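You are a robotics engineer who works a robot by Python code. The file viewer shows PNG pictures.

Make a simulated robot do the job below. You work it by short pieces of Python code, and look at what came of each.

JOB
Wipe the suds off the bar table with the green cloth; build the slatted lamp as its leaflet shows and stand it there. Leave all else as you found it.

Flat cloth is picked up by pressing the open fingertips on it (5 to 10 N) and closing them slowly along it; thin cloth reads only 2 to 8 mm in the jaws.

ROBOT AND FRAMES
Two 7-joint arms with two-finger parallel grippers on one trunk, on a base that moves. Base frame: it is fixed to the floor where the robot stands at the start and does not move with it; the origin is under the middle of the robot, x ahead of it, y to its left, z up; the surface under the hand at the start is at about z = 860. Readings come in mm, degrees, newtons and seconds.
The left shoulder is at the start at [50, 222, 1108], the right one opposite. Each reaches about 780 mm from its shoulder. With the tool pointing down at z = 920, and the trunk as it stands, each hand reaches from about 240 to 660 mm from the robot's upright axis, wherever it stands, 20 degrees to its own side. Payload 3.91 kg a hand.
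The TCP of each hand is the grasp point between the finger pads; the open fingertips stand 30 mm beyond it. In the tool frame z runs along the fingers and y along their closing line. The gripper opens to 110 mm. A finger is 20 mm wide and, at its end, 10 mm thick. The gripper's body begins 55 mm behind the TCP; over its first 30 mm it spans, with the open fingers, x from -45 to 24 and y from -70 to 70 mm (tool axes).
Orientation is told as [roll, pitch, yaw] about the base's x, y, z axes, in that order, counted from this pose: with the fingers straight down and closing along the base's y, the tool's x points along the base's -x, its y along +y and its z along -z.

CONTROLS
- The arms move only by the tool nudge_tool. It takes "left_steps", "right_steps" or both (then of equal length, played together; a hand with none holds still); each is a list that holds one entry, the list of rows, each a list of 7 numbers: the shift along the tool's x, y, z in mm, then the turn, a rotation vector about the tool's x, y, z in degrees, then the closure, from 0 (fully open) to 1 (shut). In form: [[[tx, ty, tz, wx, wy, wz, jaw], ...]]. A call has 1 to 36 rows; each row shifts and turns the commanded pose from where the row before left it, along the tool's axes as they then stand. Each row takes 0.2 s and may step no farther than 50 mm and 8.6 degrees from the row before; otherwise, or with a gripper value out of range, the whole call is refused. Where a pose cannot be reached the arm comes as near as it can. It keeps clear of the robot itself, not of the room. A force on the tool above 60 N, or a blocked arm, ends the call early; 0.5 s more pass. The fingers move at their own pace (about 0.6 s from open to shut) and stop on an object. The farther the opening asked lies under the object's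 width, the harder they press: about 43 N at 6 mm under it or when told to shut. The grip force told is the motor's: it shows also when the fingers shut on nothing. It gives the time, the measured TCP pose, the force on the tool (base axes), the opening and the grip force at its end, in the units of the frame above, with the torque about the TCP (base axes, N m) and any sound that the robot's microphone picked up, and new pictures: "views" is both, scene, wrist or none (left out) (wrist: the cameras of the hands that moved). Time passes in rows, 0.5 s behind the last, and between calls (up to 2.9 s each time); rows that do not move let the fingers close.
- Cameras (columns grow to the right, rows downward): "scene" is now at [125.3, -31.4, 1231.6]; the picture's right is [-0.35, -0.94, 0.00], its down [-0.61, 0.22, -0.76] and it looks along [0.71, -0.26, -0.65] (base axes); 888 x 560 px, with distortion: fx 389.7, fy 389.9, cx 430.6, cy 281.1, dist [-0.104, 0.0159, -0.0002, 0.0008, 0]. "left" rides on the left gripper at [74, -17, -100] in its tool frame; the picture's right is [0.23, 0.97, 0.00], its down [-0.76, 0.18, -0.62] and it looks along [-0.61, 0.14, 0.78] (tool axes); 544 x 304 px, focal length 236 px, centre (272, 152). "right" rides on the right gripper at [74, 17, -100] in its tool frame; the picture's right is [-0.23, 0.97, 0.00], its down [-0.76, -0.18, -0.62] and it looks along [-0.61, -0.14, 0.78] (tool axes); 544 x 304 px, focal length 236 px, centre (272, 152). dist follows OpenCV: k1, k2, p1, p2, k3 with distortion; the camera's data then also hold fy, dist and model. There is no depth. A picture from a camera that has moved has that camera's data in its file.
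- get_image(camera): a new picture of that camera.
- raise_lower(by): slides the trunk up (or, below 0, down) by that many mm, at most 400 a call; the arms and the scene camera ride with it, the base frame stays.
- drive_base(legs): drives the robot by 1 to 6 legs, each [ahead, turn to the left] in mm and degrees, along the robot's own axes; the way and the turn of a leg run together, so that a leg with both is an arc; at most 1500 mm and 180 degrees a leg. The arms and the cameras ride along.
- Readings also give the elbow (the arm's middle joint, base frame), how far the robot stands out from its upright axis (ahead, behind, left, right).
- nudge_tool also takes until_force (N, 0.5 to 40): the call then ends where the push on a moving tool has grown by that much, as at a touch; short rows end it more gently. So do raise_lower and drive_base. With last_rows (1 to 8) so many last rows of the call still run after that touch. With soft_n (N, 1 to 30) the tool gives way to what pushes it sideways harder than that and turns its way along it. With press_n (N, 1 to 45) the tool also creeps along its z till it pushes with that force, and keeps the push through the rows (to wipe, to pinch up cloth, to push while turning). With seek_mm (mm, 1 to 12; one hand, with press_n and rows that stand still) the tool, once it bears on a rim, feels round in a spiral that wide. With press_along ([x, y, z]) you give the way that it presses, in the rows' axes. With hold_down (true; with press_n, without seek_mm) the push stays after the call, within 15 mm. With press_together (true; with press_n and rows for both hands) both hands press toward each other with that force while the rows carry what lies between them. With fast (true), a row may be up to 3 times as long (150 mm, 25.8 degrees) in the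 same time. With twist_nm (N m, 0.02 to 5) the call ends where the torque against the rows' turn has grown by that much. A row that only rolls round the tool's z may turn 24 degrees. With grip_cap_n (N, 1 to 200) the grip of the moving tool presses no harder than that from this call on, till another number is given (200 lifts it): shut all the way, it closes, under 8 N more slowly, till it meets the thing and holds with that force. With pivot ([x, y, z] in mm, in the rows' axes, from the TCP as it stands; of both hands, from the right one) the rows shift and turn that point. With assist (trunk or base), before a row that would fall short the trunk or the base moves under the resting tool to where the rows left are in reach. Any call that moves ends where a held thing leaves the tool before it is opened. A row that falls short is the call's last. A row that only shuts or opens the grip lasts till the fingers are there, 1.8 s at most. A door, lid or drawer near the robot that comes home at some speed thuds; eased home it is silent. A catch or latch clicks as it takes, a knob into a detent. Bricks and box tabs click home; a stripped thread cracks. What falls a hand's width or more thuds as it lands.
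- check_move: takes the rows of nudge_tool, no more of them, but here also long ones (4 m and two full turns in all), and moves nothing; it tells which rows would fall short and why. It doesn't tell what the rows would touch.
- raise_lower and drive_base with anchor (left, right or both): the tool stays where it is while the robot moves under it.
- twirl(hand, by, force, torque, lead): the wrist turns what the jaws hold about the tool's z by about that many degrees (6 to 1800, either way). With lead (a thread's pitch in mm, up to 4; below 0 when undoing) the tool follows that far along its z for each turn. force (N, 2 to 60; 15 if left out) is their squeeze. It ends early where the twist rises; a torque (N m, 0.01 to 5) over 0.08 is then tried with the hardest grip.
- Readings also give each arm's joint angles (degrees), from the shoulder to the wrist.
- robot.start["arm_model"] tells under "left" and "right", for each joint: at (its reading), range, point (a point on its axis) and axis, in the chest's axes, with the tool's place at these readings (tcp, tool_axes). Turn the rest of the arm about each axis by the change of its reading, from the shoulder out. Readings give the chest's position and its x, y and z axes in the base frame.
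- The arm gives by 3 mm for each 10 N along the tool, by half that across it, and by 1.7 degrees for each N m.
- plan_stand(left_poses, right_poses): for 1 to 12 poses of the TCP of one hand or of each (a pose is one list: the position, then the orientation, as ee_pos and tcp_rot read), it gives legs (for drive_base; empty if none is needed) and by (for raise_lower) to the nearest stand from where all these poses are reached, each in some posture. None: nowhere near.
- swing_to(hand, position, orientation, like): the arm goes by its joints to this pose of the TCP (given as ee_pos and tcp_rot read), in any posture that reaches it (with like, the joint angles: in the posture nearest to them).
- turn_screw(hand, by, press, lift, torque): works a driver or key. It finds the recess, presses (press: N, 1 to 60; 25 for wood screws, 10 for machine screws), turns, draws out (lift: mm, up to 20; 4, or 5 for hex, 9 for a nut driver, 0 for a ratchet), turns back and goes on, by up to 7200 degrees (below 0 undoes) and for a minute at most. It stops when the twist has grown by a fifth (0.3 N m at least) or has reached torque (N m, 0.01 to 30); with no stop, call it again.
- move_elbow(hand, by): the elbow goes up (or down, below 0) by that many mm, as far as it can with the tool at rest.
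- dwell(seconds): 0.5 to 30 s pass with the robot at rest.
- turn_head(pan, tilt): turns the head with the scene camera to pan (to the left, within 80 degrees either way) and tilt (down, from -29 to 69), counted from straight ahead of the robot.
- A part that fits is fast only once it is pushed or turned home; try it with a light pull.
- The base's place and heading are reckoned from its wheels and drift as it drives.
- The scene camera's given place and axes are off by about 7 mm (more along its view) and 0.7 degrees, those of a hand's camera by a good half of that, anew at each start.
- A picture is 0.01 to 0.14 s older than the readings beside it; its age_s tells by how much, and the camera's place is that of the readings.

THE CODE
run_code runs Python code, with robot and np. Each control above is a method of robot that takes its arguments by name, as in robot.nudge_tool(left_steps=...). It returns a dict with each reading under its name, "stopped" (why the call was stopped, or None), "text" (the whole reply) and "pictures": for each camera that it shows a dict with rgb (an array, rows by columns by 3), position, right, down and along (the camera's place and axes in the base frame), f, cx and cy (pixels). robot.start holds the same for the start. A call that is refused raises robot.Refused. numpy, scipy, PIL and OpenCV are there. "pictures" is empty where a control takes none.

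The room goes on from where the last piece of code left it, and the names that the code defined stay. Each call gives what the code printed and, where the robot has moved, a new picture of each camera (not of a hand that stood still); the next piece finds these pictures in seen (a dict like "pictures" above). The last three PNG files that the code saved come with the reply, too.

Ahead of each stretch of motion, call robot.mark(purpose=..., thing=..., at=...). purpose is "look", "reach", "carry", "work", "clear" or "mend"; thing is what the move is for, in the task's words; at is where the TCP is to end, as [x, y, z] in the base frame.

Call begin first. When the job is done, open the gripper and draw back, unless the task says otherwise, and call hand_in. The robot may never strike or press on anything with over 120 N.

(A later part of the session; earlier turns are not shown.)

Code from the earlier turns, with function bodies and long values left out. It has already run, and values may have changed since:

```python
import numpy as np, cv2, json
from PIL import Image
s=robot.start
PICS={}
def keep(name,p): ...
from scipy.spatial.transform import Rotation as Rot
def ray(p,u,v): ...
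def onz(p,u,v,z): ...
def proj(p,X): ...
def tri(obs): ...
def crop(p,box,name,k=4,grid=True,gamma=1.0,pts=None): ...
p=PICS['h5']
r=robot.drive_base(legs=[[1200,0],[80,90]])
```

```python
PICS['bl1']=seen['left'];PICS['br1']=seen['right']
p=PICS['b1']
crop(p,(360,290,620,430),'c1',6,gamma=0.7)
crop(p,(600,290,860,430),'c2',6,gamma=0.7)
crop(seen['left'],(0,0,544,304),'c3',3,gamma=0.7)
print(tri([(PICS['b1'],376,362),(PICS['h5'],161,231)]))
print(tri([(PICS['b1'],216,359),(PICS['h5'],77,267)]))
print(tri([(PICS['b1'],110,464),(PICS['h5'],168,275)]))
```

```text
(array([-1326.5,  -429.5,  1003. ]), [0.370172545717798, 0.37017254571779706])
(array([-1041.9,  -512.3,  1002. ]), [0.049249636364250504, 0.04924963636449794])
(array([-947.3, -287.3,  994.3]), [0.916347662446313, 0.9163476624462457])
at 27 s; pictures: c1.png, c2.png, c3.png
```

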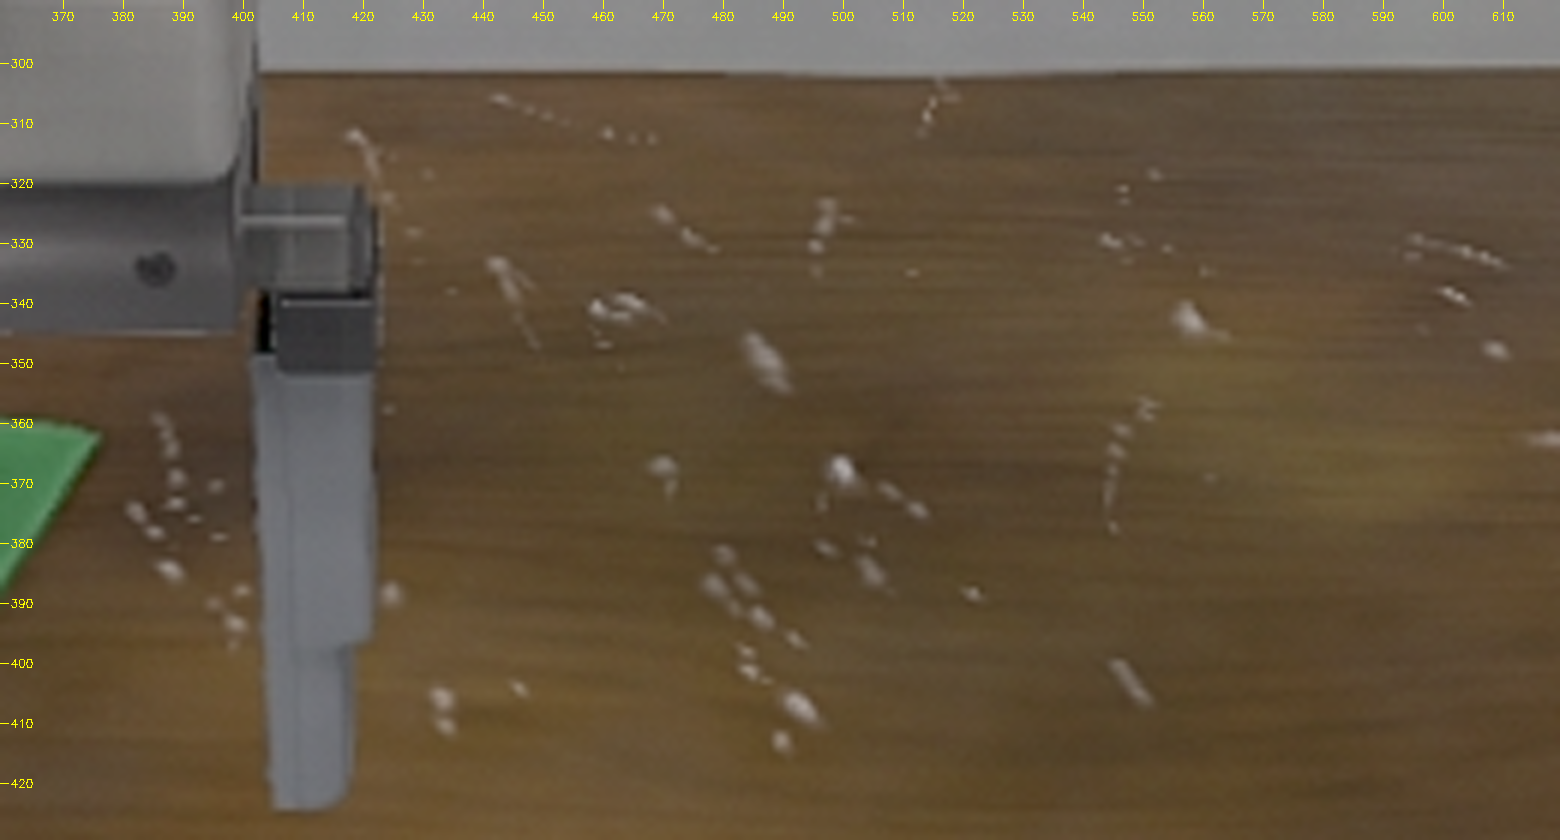

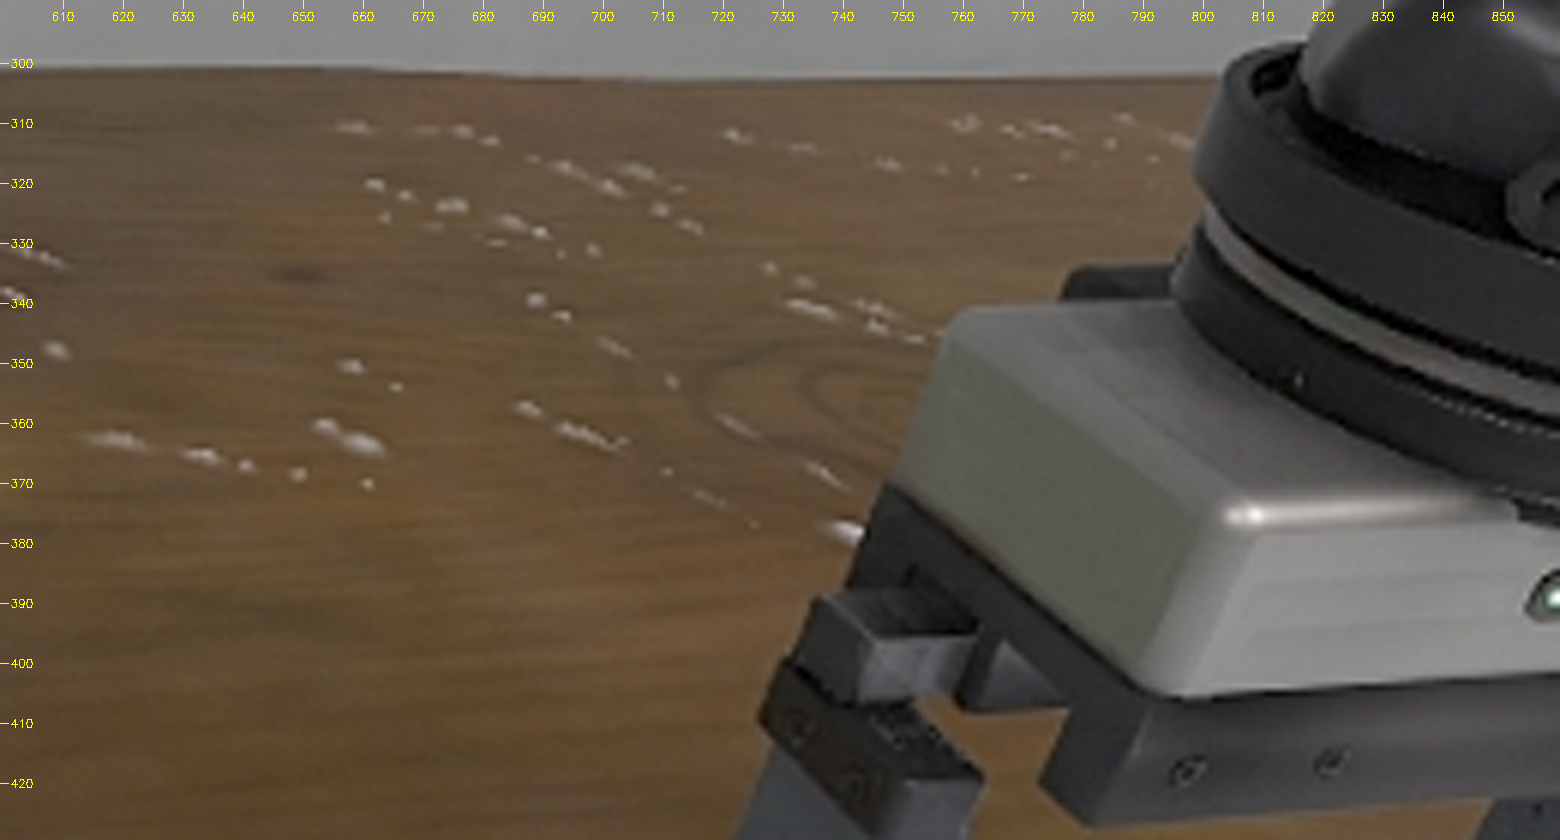

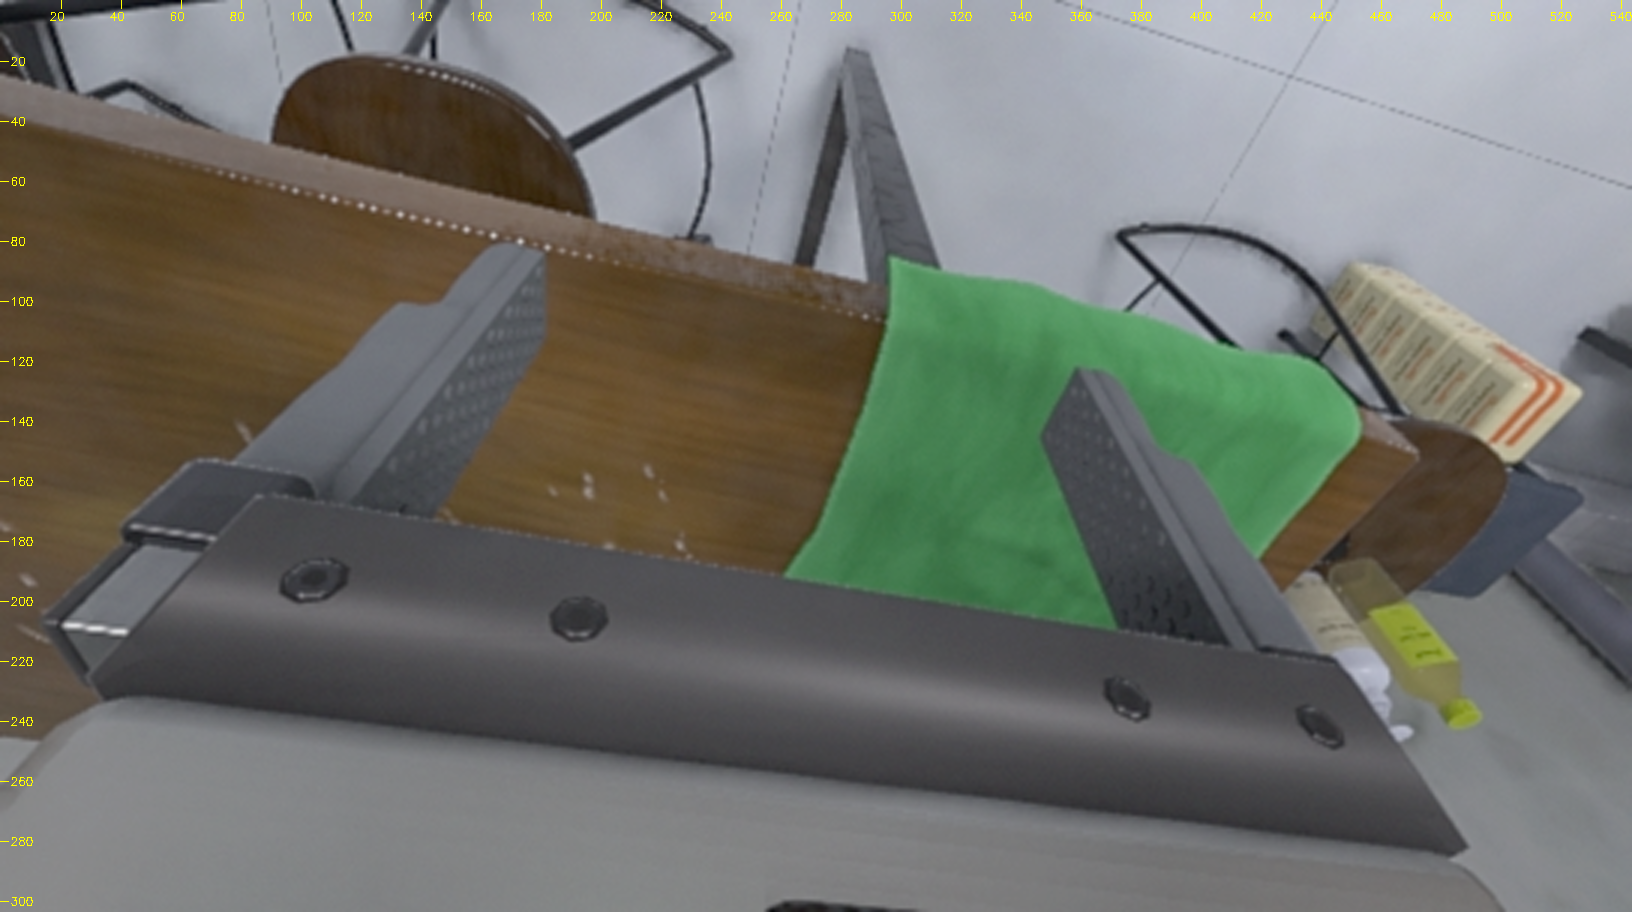

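```python
robot.mark(purpose='look',thing='suds on the bar table',at=r['left_ee_pos'])
r=robot.turn_head(pan=-40,tilt=28); keep('b2',r['pictures']['scene'])
ang=np.radians(164.3)
TU=np.array([np.cos(ang),np.sin(ang),0]); TV=np.array([-np.sin(ang),np.cos(ang),0]); TO=np.array([-947,-287,0.]); TZ=998
def T2W(u,v,z=None): return TO+u*TU+v*TV+np.array([0,0,TZ if z is None else z])
def W2T(X): X=np.array(X)-TO; return np.array([X@TU,X@TV,X[2]])
def ortho(p,u0=-100,u1=1600,v0=-80,v1=620,sc=1.0,z=None,gamma=0.7,name=None):
    us=np.arange(u0,u1,1/sc); vs=np.arange(v1,v0,-1/sc)
    U,V=np.meshgrid(us,vs)
    X=TO+U.reshape(-1,1)*TU+V.reshape(-1,1)*TV+np.array([0,0,TZ if z is None else z])
    q=proj(p,X).reshape(U.shape+(2,)).astype(np.float32)
    Xc=X-p['position']; dz=(Xc@p['along']); rr=np.hypot(Xc@p['right'],Xc@p['down'])/np.maximum(dz,1e-6)
    q[((dz<=0)|(rr>1.75)).reshape(U.shape)]=-10
    im=cv2.remap(p['rgb'],q[...,0],q[...,1],cv2.INTER_CUBIC)
    im=(255*(im/255.)**gamma).astype(np.uint8).copy()
    for u in range(int(np.ceil(u0/100)*100),int(u1),100):
        x=int((u-u0)*sc); cv2.line(im,(x,0),(x,10),(255,255,0),1); cv2.putText(im,str(u),(x-12,24),0,0.4,(255,255,0),1)
    for v in range(int(np.ceil(v0/100)*100),int(v1),100):
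        y=int((v1-v)*sc); cv2.line(im,(0,y),(10,y),(255,255,0),1); cv2.putText(im,str(v),(12,y+4),0,0.4,(255,255,0),1)
    if name: Image.fromarray(im).save(name+'.png')
    return im
Image.fromarray(np.vstack([ortho(PICS['b1']),ortho(PICS['b2'])])).save('o1.png')
print(W2T([-1224.1,293.6,0]))
```

```text
[ 423.9 -484.     0. ]
at 29 s; pictures: scene, b2.png, o1.png
```

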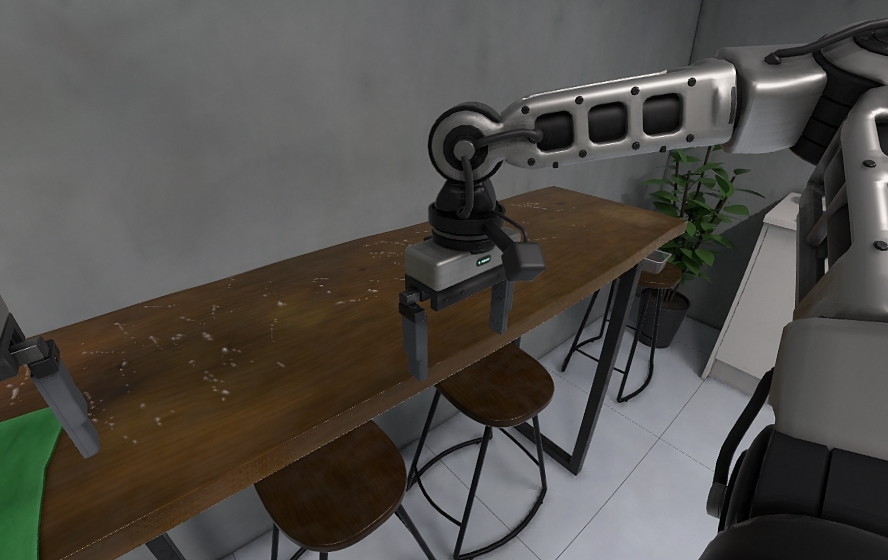

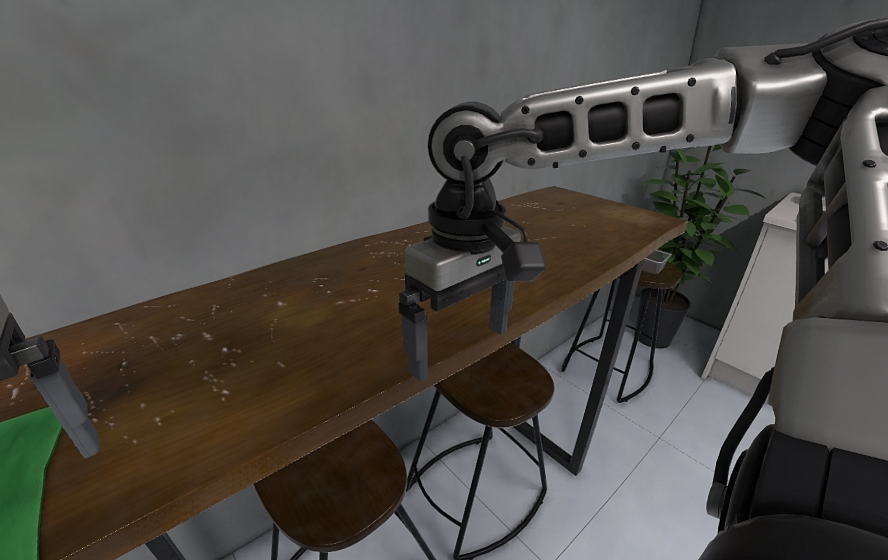

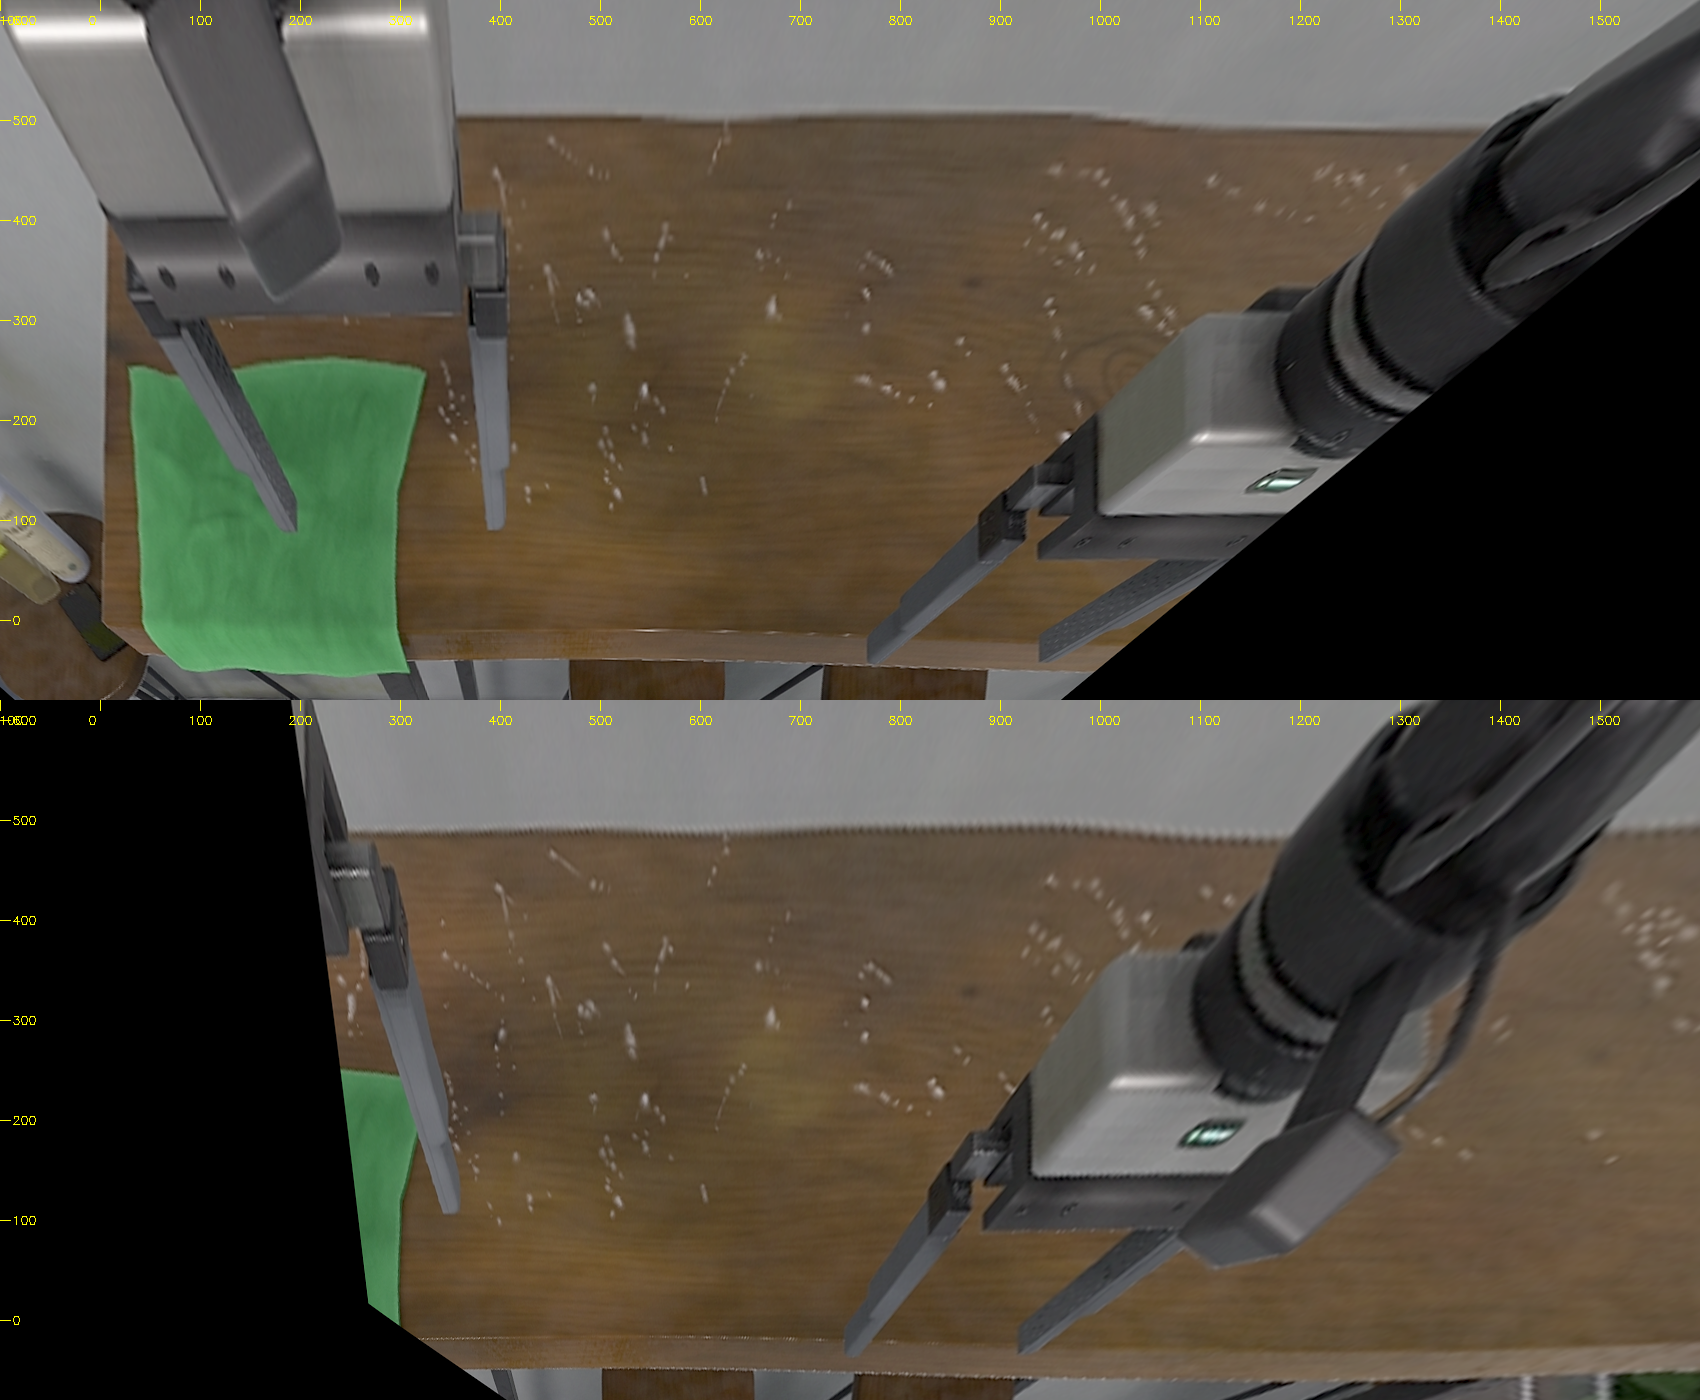

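```python
p=PICS['b2']
crop(p,(400,160,760,420),'c1',4,gamma=0.7)
crop(p,(230,330,720,560),'c2',3,gamma=0.7)
for n,uv in dict(leg=(577,474),st2a=(545,490),st2b=(457,558),st2c=(408,488),st3=(620,402),st3b=(565,371),pot=(665,347),cab=(706,378)).items(): print(n,W2T(onz(p,*uv,0)))
for n,uv in dict(farcorner=(553,186),nearcorner=(688,222)).items(): print(n,W2T(onz(p,*uv,TZ)))
for z in (600,650,700,750):
    print(z,[W2T(onz(p,*uv,z)) for uv in [(520,424),(553,390),(375,541),(405,480)]])
p=PICS['h5']
for n,uv in dict(leg1=(180,497),leg2=(283,504),wall1=(105,555),wall2=(165,475),stool1=(216,458),stool1b=(288,458),stool1c=(315,402),stool2=(318,385),stool2c=(342,350),cab=(388,275),cab2=(626,275),bin=(700,390)).items(): print(n,W2T(onz(p,*uv,0)))
p=PICS['h2']
for n,uv in dict(leg=(185,500),bucket=(195,420),leg2=(575,548)).items(): print(n,W2T(onz(p,*uv,0)))
print(W2T([0,0,0]))
```

```text
leg [1549.4   -7.6    0. ]
st2a [1395.8   36.1    0. ]
st2b [969.4  74.4   0. ]
st2c [1003.8  385.5    0. ]
st3 [2055.9   70.1    0. ]
st3b [2048.2  381.8    0. ]
pot [2681.8   99.2    0. ]
cab [2573.6 -170.     0. ]
farcorner [1837.9  488.5  998. ]
nearcorner [1818.   -30.3  998. ]
600 [array([1106.3,   17.4,  600. ]), array([1274.3,   34.1,  600. ]), array([660.1,   8.5, 600. ]), array([786.5,  79.4, 600. ])]
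650 [array([1066.7,   -7. ,  650. ]), array([1224. ,    8.6,  650. ]), array([649.1, -15.4, 650. ]), array([767.4,  51. , 650. ])]
700 [array([1027.1,  -31.5,  700. ]), array([1173.6,  -16.9,  700. ]), array([638.1, -39.3, 700. ]), array([748.3,  22.6, 700. ])]
750 [array([987.5, -55.9, 750. ]), array([1123.2,  -42.4,  750. ]), array([627. , -63.2, 750. ]), array([729.1,  -5.8, 750. ])]
leg1 [253.9 419.8   0. ]
leg2 [253.7  13.7   0. ]
wall1 [  7.7 551.1   0. ]
wall2 [348.9 541.6   0. ]
stool1 [453.4 372.8   0. ]
stool1b [472.6  66.    0. ]
stool1c [833.3  48.7   0. ]
stool2 [970.4  70.1   0. ]
stool2c [1317.4   15.5    0. ]
cab [2580.1 -130.9    0. ]
cab2 [ 2594.6 -2322.4     0. ]
bin [  901.4 -1949.9     0. ]
leg [  180.9 -1554.5     0. ]
bucket [  441.5 -1991.6     0. ]
leg2 [-1260.8 -1534.3     0. ]
[-834.  -532.6    0. ]
at 29 s; pictures: c1.png, c2.png
```

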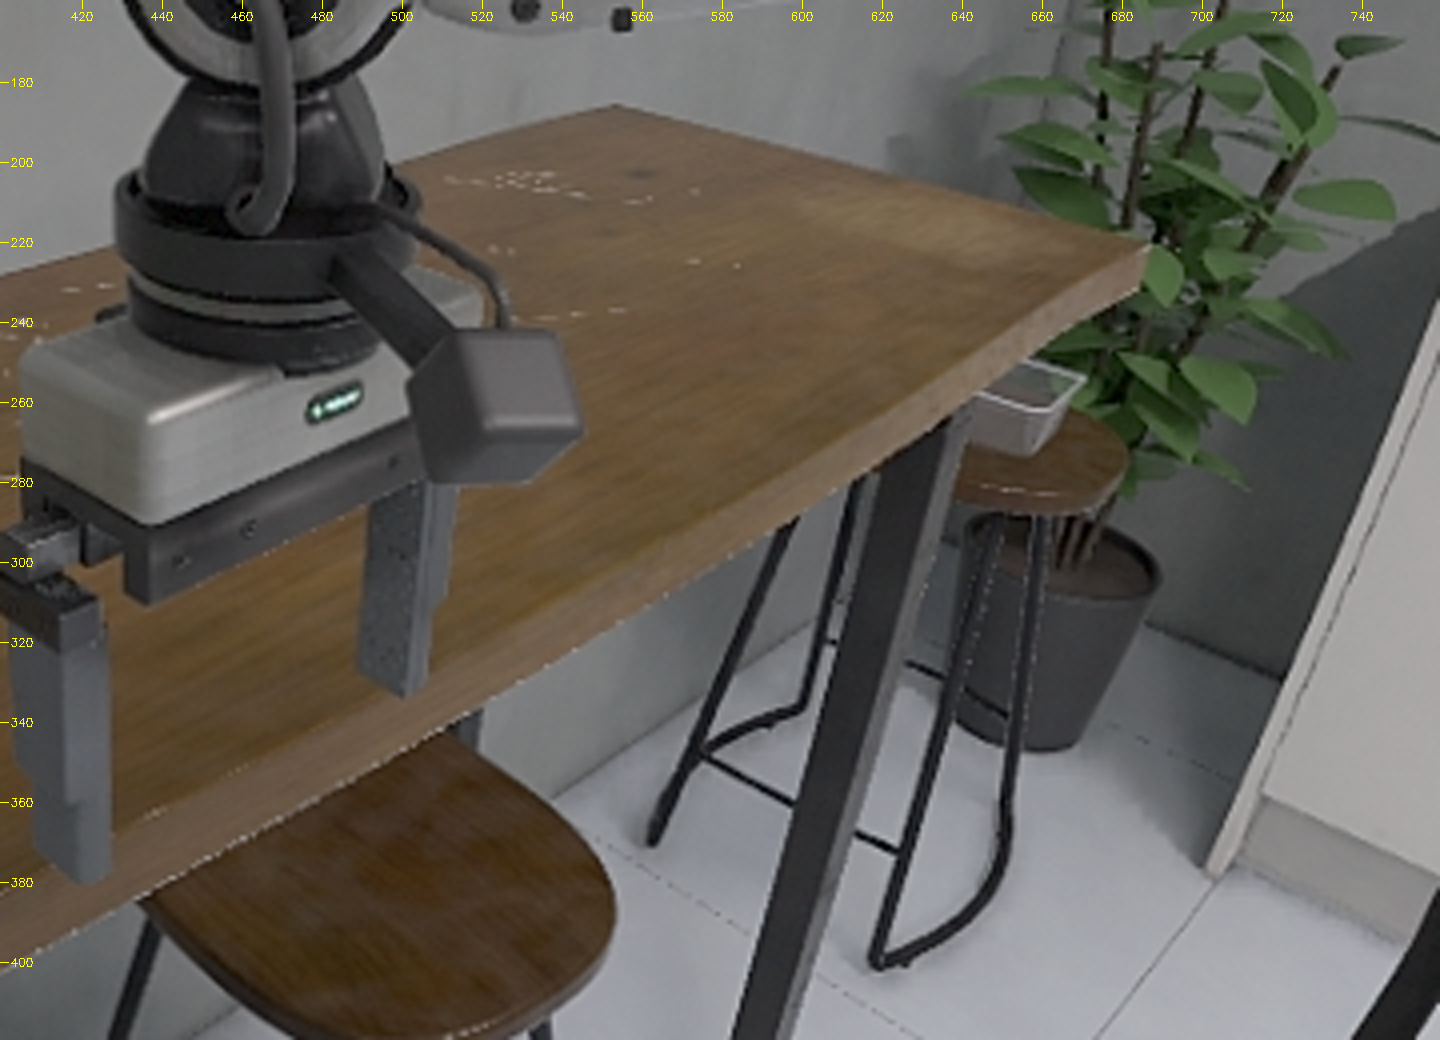

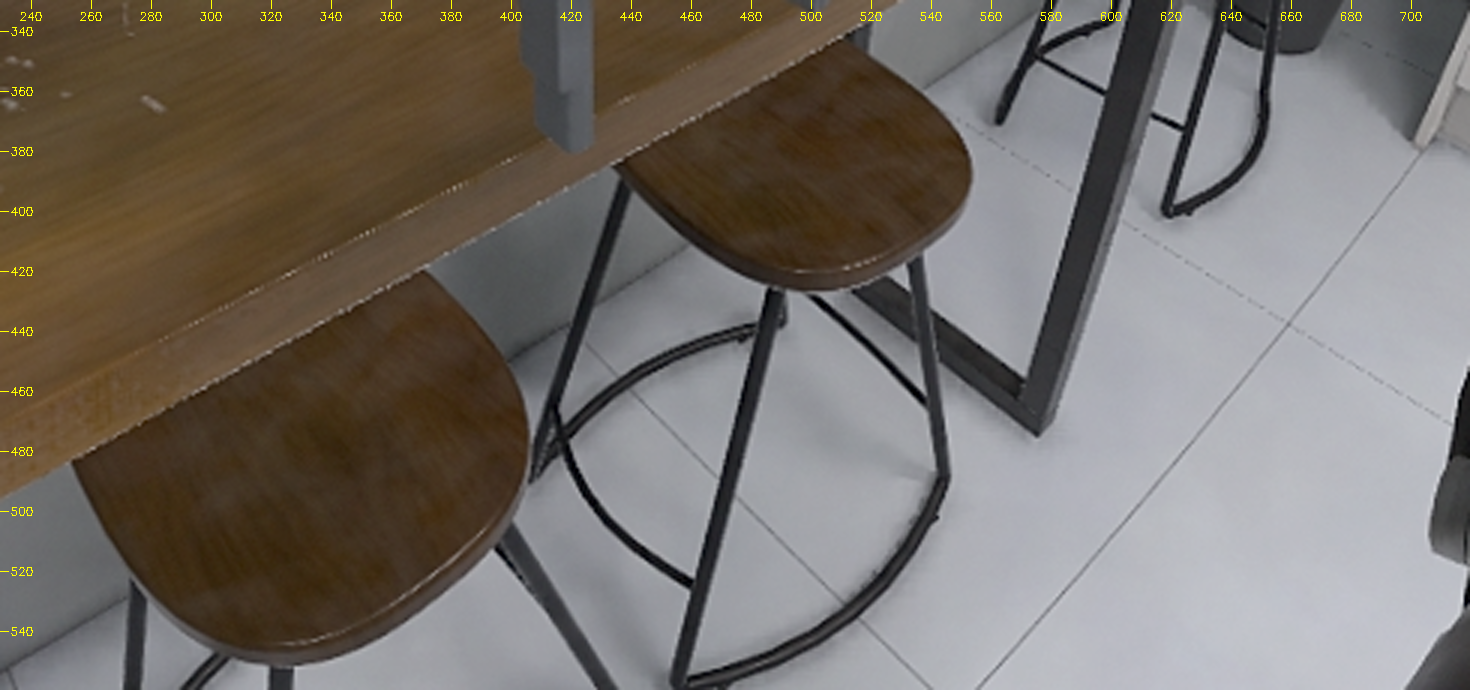

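```python
from scipy.spatial.transform import Slerp
R0=np.diag([-1.,1,-1])
def RM(rpy): return Rot.from_euler('xyz',rpy,degrees=True).as_matrix()@R0
def RPY(R): return Rot.from_matrix(R@R0.T).as_euler('xyz',degrees=True)
ST={'r':r}
JAW={'left':0.0,'right':0.0}
def upd(r): ST['r']=r; return r
def pose(h): r=ST['r']; return np.array(r[h+'_ee_pos'],float),RM(r[h+'_tcp_rot'])
def brief(r=None,hs=('left','right')):
    r=r or ST['r']
    print('t',r['time'],'stopped',r['stopped'],'base',r['robot x, y, heading'],'chest z',r['chest position'][2])
    for h in hs: print(' ',h,r[h+'_ee_pos'],r[h+'_tcp_rot'],'F',r[h+'_contact_force'],'M',r[h+'_moment'],'w',r[h+'_grip_width'],r[h+'_grip_force'],'q',r[h+'_joint angles'],'el',r[h+'_elbow'])
    known=('time','left_','right_','trunk travel','robot x','stands out','chest','head pan')
    for l in r['text'].split('\n'):
        if l.strip() and not l.startswith(known): print('  >>',l)
def rotv(a,deg): return Rot.from_rotvec(np.array(a,float)/np.linalg.norm(a)*np.radians(deg)).as_matrix()
def poses2rows(p,R,poses):
    rows=[]
    for (q,Q,j) in poses:
        t=R.T@(q-p); w=np.degrees(Rot.from_matrix(R.T@Q).as_rotvec())
        rows.append([float(x) for x in (*t,*w,j)]); p,R=q,Q
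    return rows
def interp(p,R,j,wps,step=40,astep=7.5,blend=25,n=None,ease=True):
    # wps: list of (pos,R or None,jaw or None); blended polyline, evenly timed
    P=[np.array(p,float)];Rs=[R];J=[j]
    for w in wps:
        P.append(np.array(w[0],float) if w[0] is not None else P[-1]); Rs.append(w[1] if len(w)>1 and w[1] is not None else Rs[-1]); J.append(w[2] if len(w)>2 and w[2] is not None else J[-1])
    T=[0]
    for i in range(1,len(P)):
        st=wps[i-1][3] if len(wps[i-1])>3 else step
        a=np.degrees(Rot.from_matrix(Rs[i-1].T@Rs[i]).magnitude())
        T.append(T[-1]+max(np.linalg.norm(P[i]-P[i-1])/st,a/astep,1e-3))
    T=np.array(T);P=np.array(P);sl=Slerp(T,Rot.from_matrix(np.array(Rs)))
    N=int(np.ceil(T[-1]-1e-6))+(1 if ease and T[-1]>2 else 0)
    if n is not None: N=n
    N=max(N,1)
    if ease and N>3:
        w=np.ones(N); w[0]=0.55; w[-1]=0.45; ts=np.cumsum(w)/w.sum()*T[-1]
    else: ts=np.arange(1,N+1)/N*T[-1]
    ts=np.clip(ts,0,T[-1])
    def pos(t): return np.array([np.interp(t,T,P[:,k]) for k in range(3)])
    out=[]
    for t in ts:
        q=pos(t)
        for i in range(1,len(P)-1):
            d1=np.linalg.norm(P[i]-P[i-1]);d2=np.linalg.norm(P[i+1]-P[i])
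            if d1<1e-6 or d2<1e-6 or blend<=0: continue
            b=min(blend,d1/2,d2/2); ta=T[i]-(T[i]-T[i-1])*b/d1; tb=T[i]+(T[i+1]-T[i])*b/d2
            if ta<t<tb:
                s_=(t-ta)/(T[i]-ta)/2 if t<T[i] else 0.5+(t-T[i])/(tb-T[i])/2
                q=(1-s_)**2*pos(ta)+2*s_*(1-s_)*P[i]+s_**2*pos(tb)
        out.append((q,sl(t).as_matrix(),float(np.interp(t,T,J))))
    return out
def plan(h,wps,start=None,**kw):
    p,R=start or pose(h)
    return poses2rows(p,R,interp(p,R,JAW[h],wps,**kw))
def run(L=None,Rr=None,quiet=False,**kw):
    n=max(len(L or []),len(Rr or []))
    if L and len(L)<n: L=L+[[0,0,0,0,0,0,L[-1][6]]]*(n-len(L))
    if Rr and len(Rr)<n: Rr=Rr+[[0,0,0,0,0,0,Rr[-1][6]]]*(n-len(Rr))
    for i in range(0,n,36):
        a=dict(kw)
        if i+36<n: a.pop('views',None)
        if L: a['left_steps']=[L[i:i+36]]
        if Rr: a['right_steps']=[Rr[i:i+36]]
        r=upd(robot.nudge_tool(**a))
        if L: JAW['left']=L[min(i+35,n-1)][6]
        if Rr: JAW['right']=Rr[min(i+35,n-1)][6]
        if r['stopped']: break
    if not quiet: brief(r,[h for h,x in (('left',L),('right',Rr)) if x])
    return r
def runh(h,rows,**kw): return run(L=rows,**kw) if h=='left' else run(Rr=rows,**kw)
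def go(h,wps,step=40,astep=7.5,blend=25,n=None,ease=True,**kw): return runh(h,plan(h,wps,step=step,astep=astep,blend=blend,n=n,ease=ease),**kw)
def chk(h,rows):
    return robot.check_move(**{h+'_steps':[rows[:36]]})['text']
def jw(width): return float(np.clip(1-width/110.,0,1))
AM=s['arm_model']
def fk(h,q,links=False):
    m=AM[h]; T=np.eye(4); pts=[]
    for i in range(7):
        a=np.array(m['axis'][i]);a=a/np.linalg.norm(a);pt=np.array(m['point'][i])
        pts.append(T[:3,:3]@pt+T[:3,3])
        Ri=Rot.from_rotvec(a*np.radians(q[i]-m['at'][i])).as_matrix()
        Ti=np.eye(4);Ti[:3,:3]=Ri;Ti[:3,3]=pt-Ri@pt;T=T@Ti
    p=T[:3,:3]@np.array(m['tcp'])+T[:3,3]; R=T[:3,:3]@np.array(m['tool_axes']).T
    return (p,R,pts) if links else (p,R)
def chest(r=None):
    r=r or ST['r']; return np.array(r['chest position']),np.array(r['chest axes']).T
for h in ('left','right'):
    p_,R_=fk(h,r[h+'_joint angles']); c,C=chest(); print(c+C@p_,r[h+'_ee_pos'],RPY(C@R_))
    print(fk(h,[0,0,0,0,0,0,0],True))
r=upd(robot.turn_head(pan=10,tilt=68)); keep('b3',r['pictures']['scene'])
```

```text
[-1256.1  -113.2  1193.6] [-1256.0, -112.9, 1193.2] [  -0.     0.  -105.6]
(array([  49.8,  222.2, -775.6]), array([[-1., -0., -0.],
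       [-0.,  1., -0.],
       [ 0., -0., -1.]]), [array([ 50. , 157.8,   0. ]), array([ 50. , 222.2,   0. ]), array([ 50. , 222.2, -89.3]), array([  70. ,  222.2, -297.6]), array([  50. ,  222.1, -389.7]), array([  49.9,  222.2, -585.6]), array([  49.9,  222.2, -640.6])])
[-1613.4    31.6  1144. ] [-1613.1, 32.8, 1143.6] [   0.    -0.1 -105.6]
(array([  49.9, -222.3, -775.6]), array([[-1., -0.,  0.],
       [-0.,  1.,  0.],
       [-0.,  0., -1.]]), [array([  50. , -157.8,    0. ]), array([  50. , -222.2,    0. ]), array([  50. , -222.2,  -89.3]), array([  70. , -222.2, -297.6]), array([  49.9, -222.2, -389.8]), array([  49.9, -222.2, -585.6]), array([  49.9, -222.2, -640.6])])
at 30 s; pictures: scene, b3.png
```

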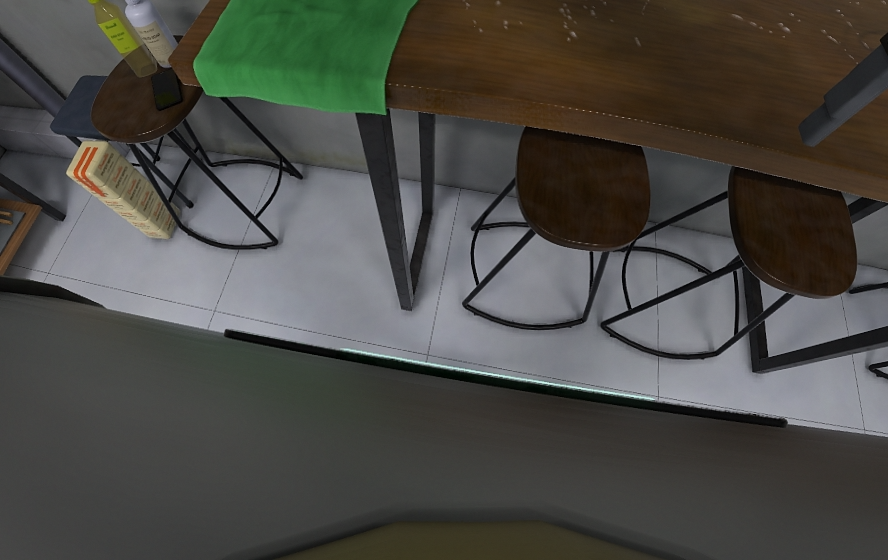

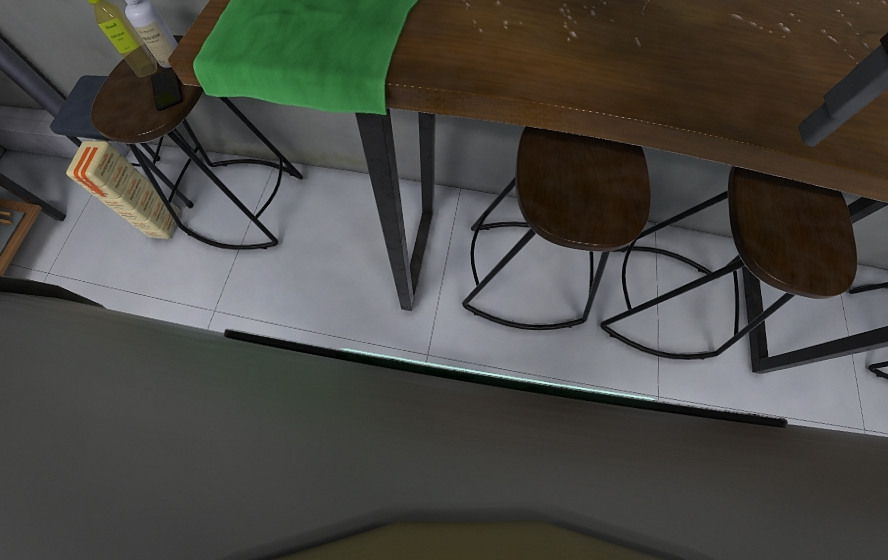

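```python
from scipy.optimize import least_squares
p=PICS['b3']
ang=np.radians(163.5)
TU=np.array([np.cos(ang),np.sin(ang),0]); TV=np.array([-np.sin(ang),np.cos(ang),0])
for n,uv in dict(leg=(405,311),a=(463,305),b=(530,328),c=(585,323),d=(602,326),e=(680,360),f=(720,356),leg2=(752,373),s0=(277,246),s0b=(230,250),s0c=(185,234),box=(165,240),wall=(460,190)).items(): print(n,W2T(onz(p,*uv,0)))
for n,uv in dict(c0=(168,62),e1=(392,84),e2=(640,120),e3=(880,175)).items(): print(n,W2T(onz(p,*uv,TZ)))
def ik(h,p,R,q0,w=0.02):
    rg=np.array(AM[h]['range']);q0=np.clip(np.array(q0,float),rg[:,0]+1,rg[:,1]-1)
    def f(q):
        a,A=fk(h,q); return np.r_[a-p,np.degrees(Rot.from_matrix(A@R.T).as_rotvec())*3,w*(q-q0)]
    so=least_squares(f,q0,bounds=(rg[:,0],rg[:,1]))
    return so.x,np.linalg.norm(so.fun[:6])
q=np.array(r['left_joint angles'])
for (du,v,tilt) in [(100,0,0),(-110,105,0),(-250,330,15),(-250,470,28),(0,470,20),(250,470,28),(250,300,10),(250,100,0),(0,100,0)]:
    R=RM([0,-tilt,90]); tip=np.array([50+du,v+370,1000-1236.]); p_=tip-30*R[:,2]
    for k in range(1): q,e=ik('left',p_,R,q)
    print(du,v,tilt,q,round(e,1),fk('left',q,True)[2][3])
```

```text
leg [251.2  17.7   0. ]
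a [450.   78.9   0. ]
b [695.6  39.    0. ]
c [889.7  93.4   0. ]
d [951.9  93.5   0. ]
e [1241.1   19.     0. ]
f [1396.2   59.     0. ]
leg2 [1519.1   16.3    0. ]
s0 [-292.3  178.3    0. ]
s0b [-474.1  127.3    0. ]
s0c [-693.5  160.4    0. ]
box [-768.9  119.4    0. ]
wall [360.6 561.6   0. ]
c0 [  1.3 -10.3 998. ]
e1 [303.5 -11.7 998. ]
e2 [592.   -6.9 998. ]
e3 [894.4 -11.8 998. ]
100 0 0 [ 104.1  126.8 -103.5  144.   -90.3   97.4  -71.4] 26.8 [-106.8  472.   -44.3]
-110 105 0 [  11.6  147.  -111.   130.7  -25.2   15.9 -172. ] 32.1 [ -5.1 399.9 233.1]
-250 330 15 [  59.6  147.  -117.9   76.2  -55.6   44.4 -172. ] 19.6 [-161.7  399.   113.3]
-250 470 28 [  90.4  138.  -101.6   49.1  -89.9   50.7 -172. ] 22.9 [-158.   435.8   -5.7]
0 470 20 [  85.   115.2  -97.1   52.3  -90.8   64.4 -150.9] 0.0 [-58.7 499.8   7. ]
250 470 28 [  86.    79.6  -98.9   32.3 -100.3   62.7 -131.5] 0.0 [122.8 511.3  -8.2]
250 300 10 [  89.1   96.8  -92.9   78.   -98.6   83.1 -108. ] 0.0 [ 34.5 520.   -0.8]
250 100 0 [ 89.5 100.4 -92.7 114.  -91.2  87.  -76.3] 0.0 [ 15.8 518.5  -0.7]
0 100 0 [  41.6  147.   -90.   134.9  -76.1   47.8 -108.4] 22.4 [-108.6  401.   178.4]
at 30 s; pictures: none, as the robot has not moved
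```

```python
def baseT():
    b=ST['r']['robot x, y, heading']; w=W2T([b[0],b[1],0]); return np.array([w[0],w[1],(b[2]-np.degrees(ang)+180)%360-180])
b=baseT(); print(b)
rad=(-365-b[1])/(1-np.cos(np.radians(b[2]))); uend=b[0]+rad*np.sin(np.radians(b[2]))
legs=[[float(rad*np.radians(b[2])),float(-b[2])],[float(-60-uend),0]]; print(legs)
robot.mark(purpose='reach',thing='green cloth',at=T2W(170,110,1030).tolist())
r=upd(robot.turn_head(pan=45,tilt=35))
r=upd(robot.drive_base(legs=legs)); keep('b4',r['pictures']['scene']); brief(); print(baseT())
```

```text
[ 430.6 -477.9   90.7]
[[176.5560782173349, -90.69999999999999], [-602.0831546423069, 0]]
t 39.3 stopped None base [-776.7, 44.9, 164.0] chest z 1235.4
  left [-1180.6, 79.0, 1194.2] [0.0, 0.0, 164.0] F [-0.6, -0.2, 0.4] M [-0.01, -0.01, 0.02] w 109.8 0.0 q [109.2, 28.8, -85.4, 101.4, -70.5, 99.9, -104.9] el [-1170.2, -205.7, 1327.9]
  right [-1032.2, 435.9, 1143.2] [0.0, 0.0, 164.0] F [-0.5, -0.4, 0.2] M [-0.05, 0.01, 0.01] w 110.1 0.0 q [-20.0, 121.6, 26.1, 119.8, -62.6, 78.2, -140.4] el [-764.2, 530.8, 1384.6]
[ -69.  -366.6    0.5]
at 39 s; pictures: scene, right, left, b4.png
```

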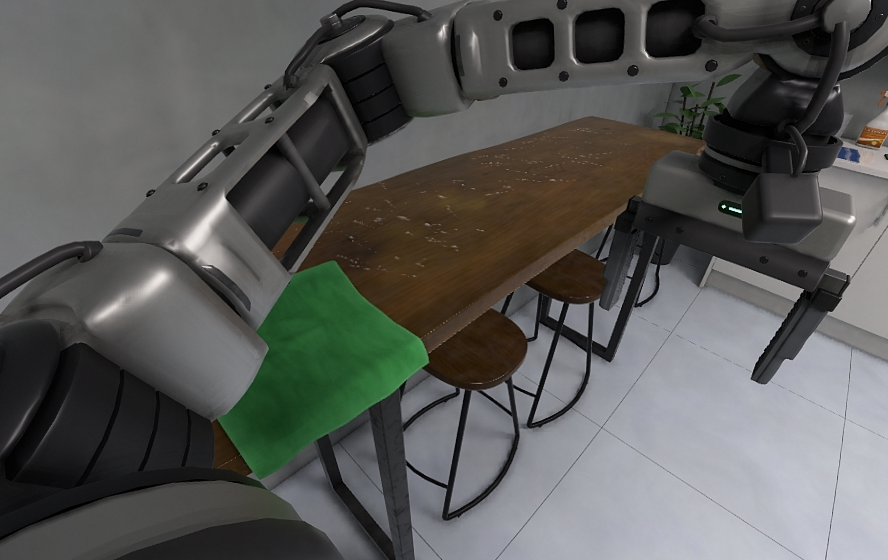

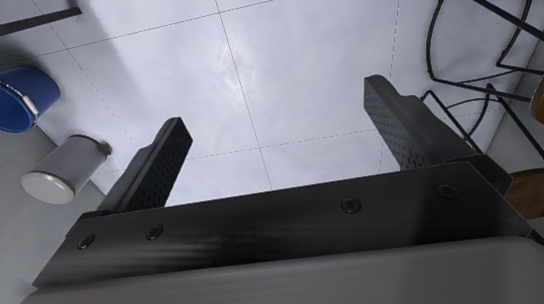

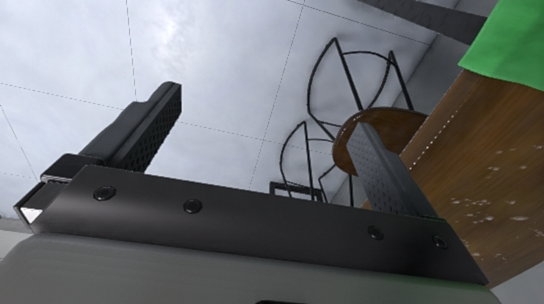

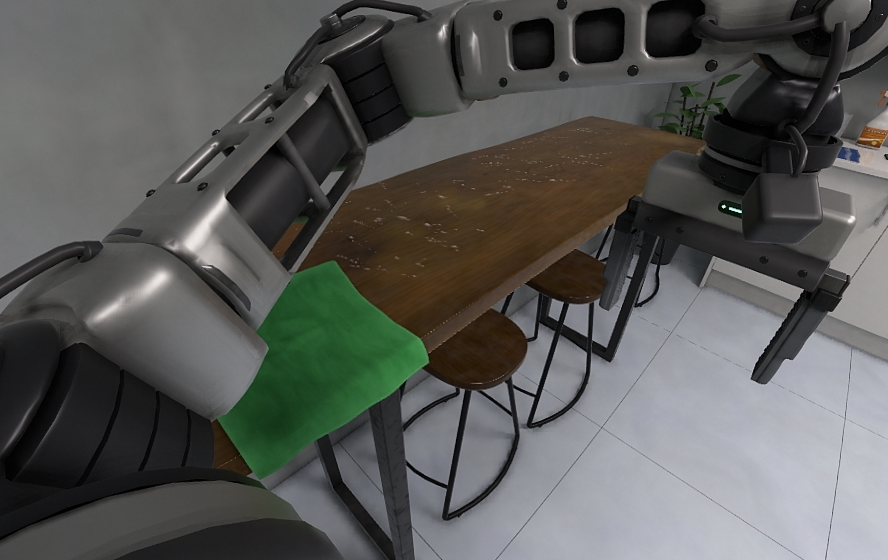

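```python
Image.fromarray(np.vstack([ortho(PICS['b1'],u1=1900,sc=0.85),ortho(PICS['b4'],u1=1900,sc=0.85)])).save('o1.png')
YAWV=np.degrees(ang)+90
Rw=RM([0,0,YAWV])
rows=plan('left',[(T2W(175,115,1075),Rw,0)],step=45)
print(len(rows),chk('left',rows))
```

```text
13 every row is in reach
at 39 s; pictures: scene, o1.png
```

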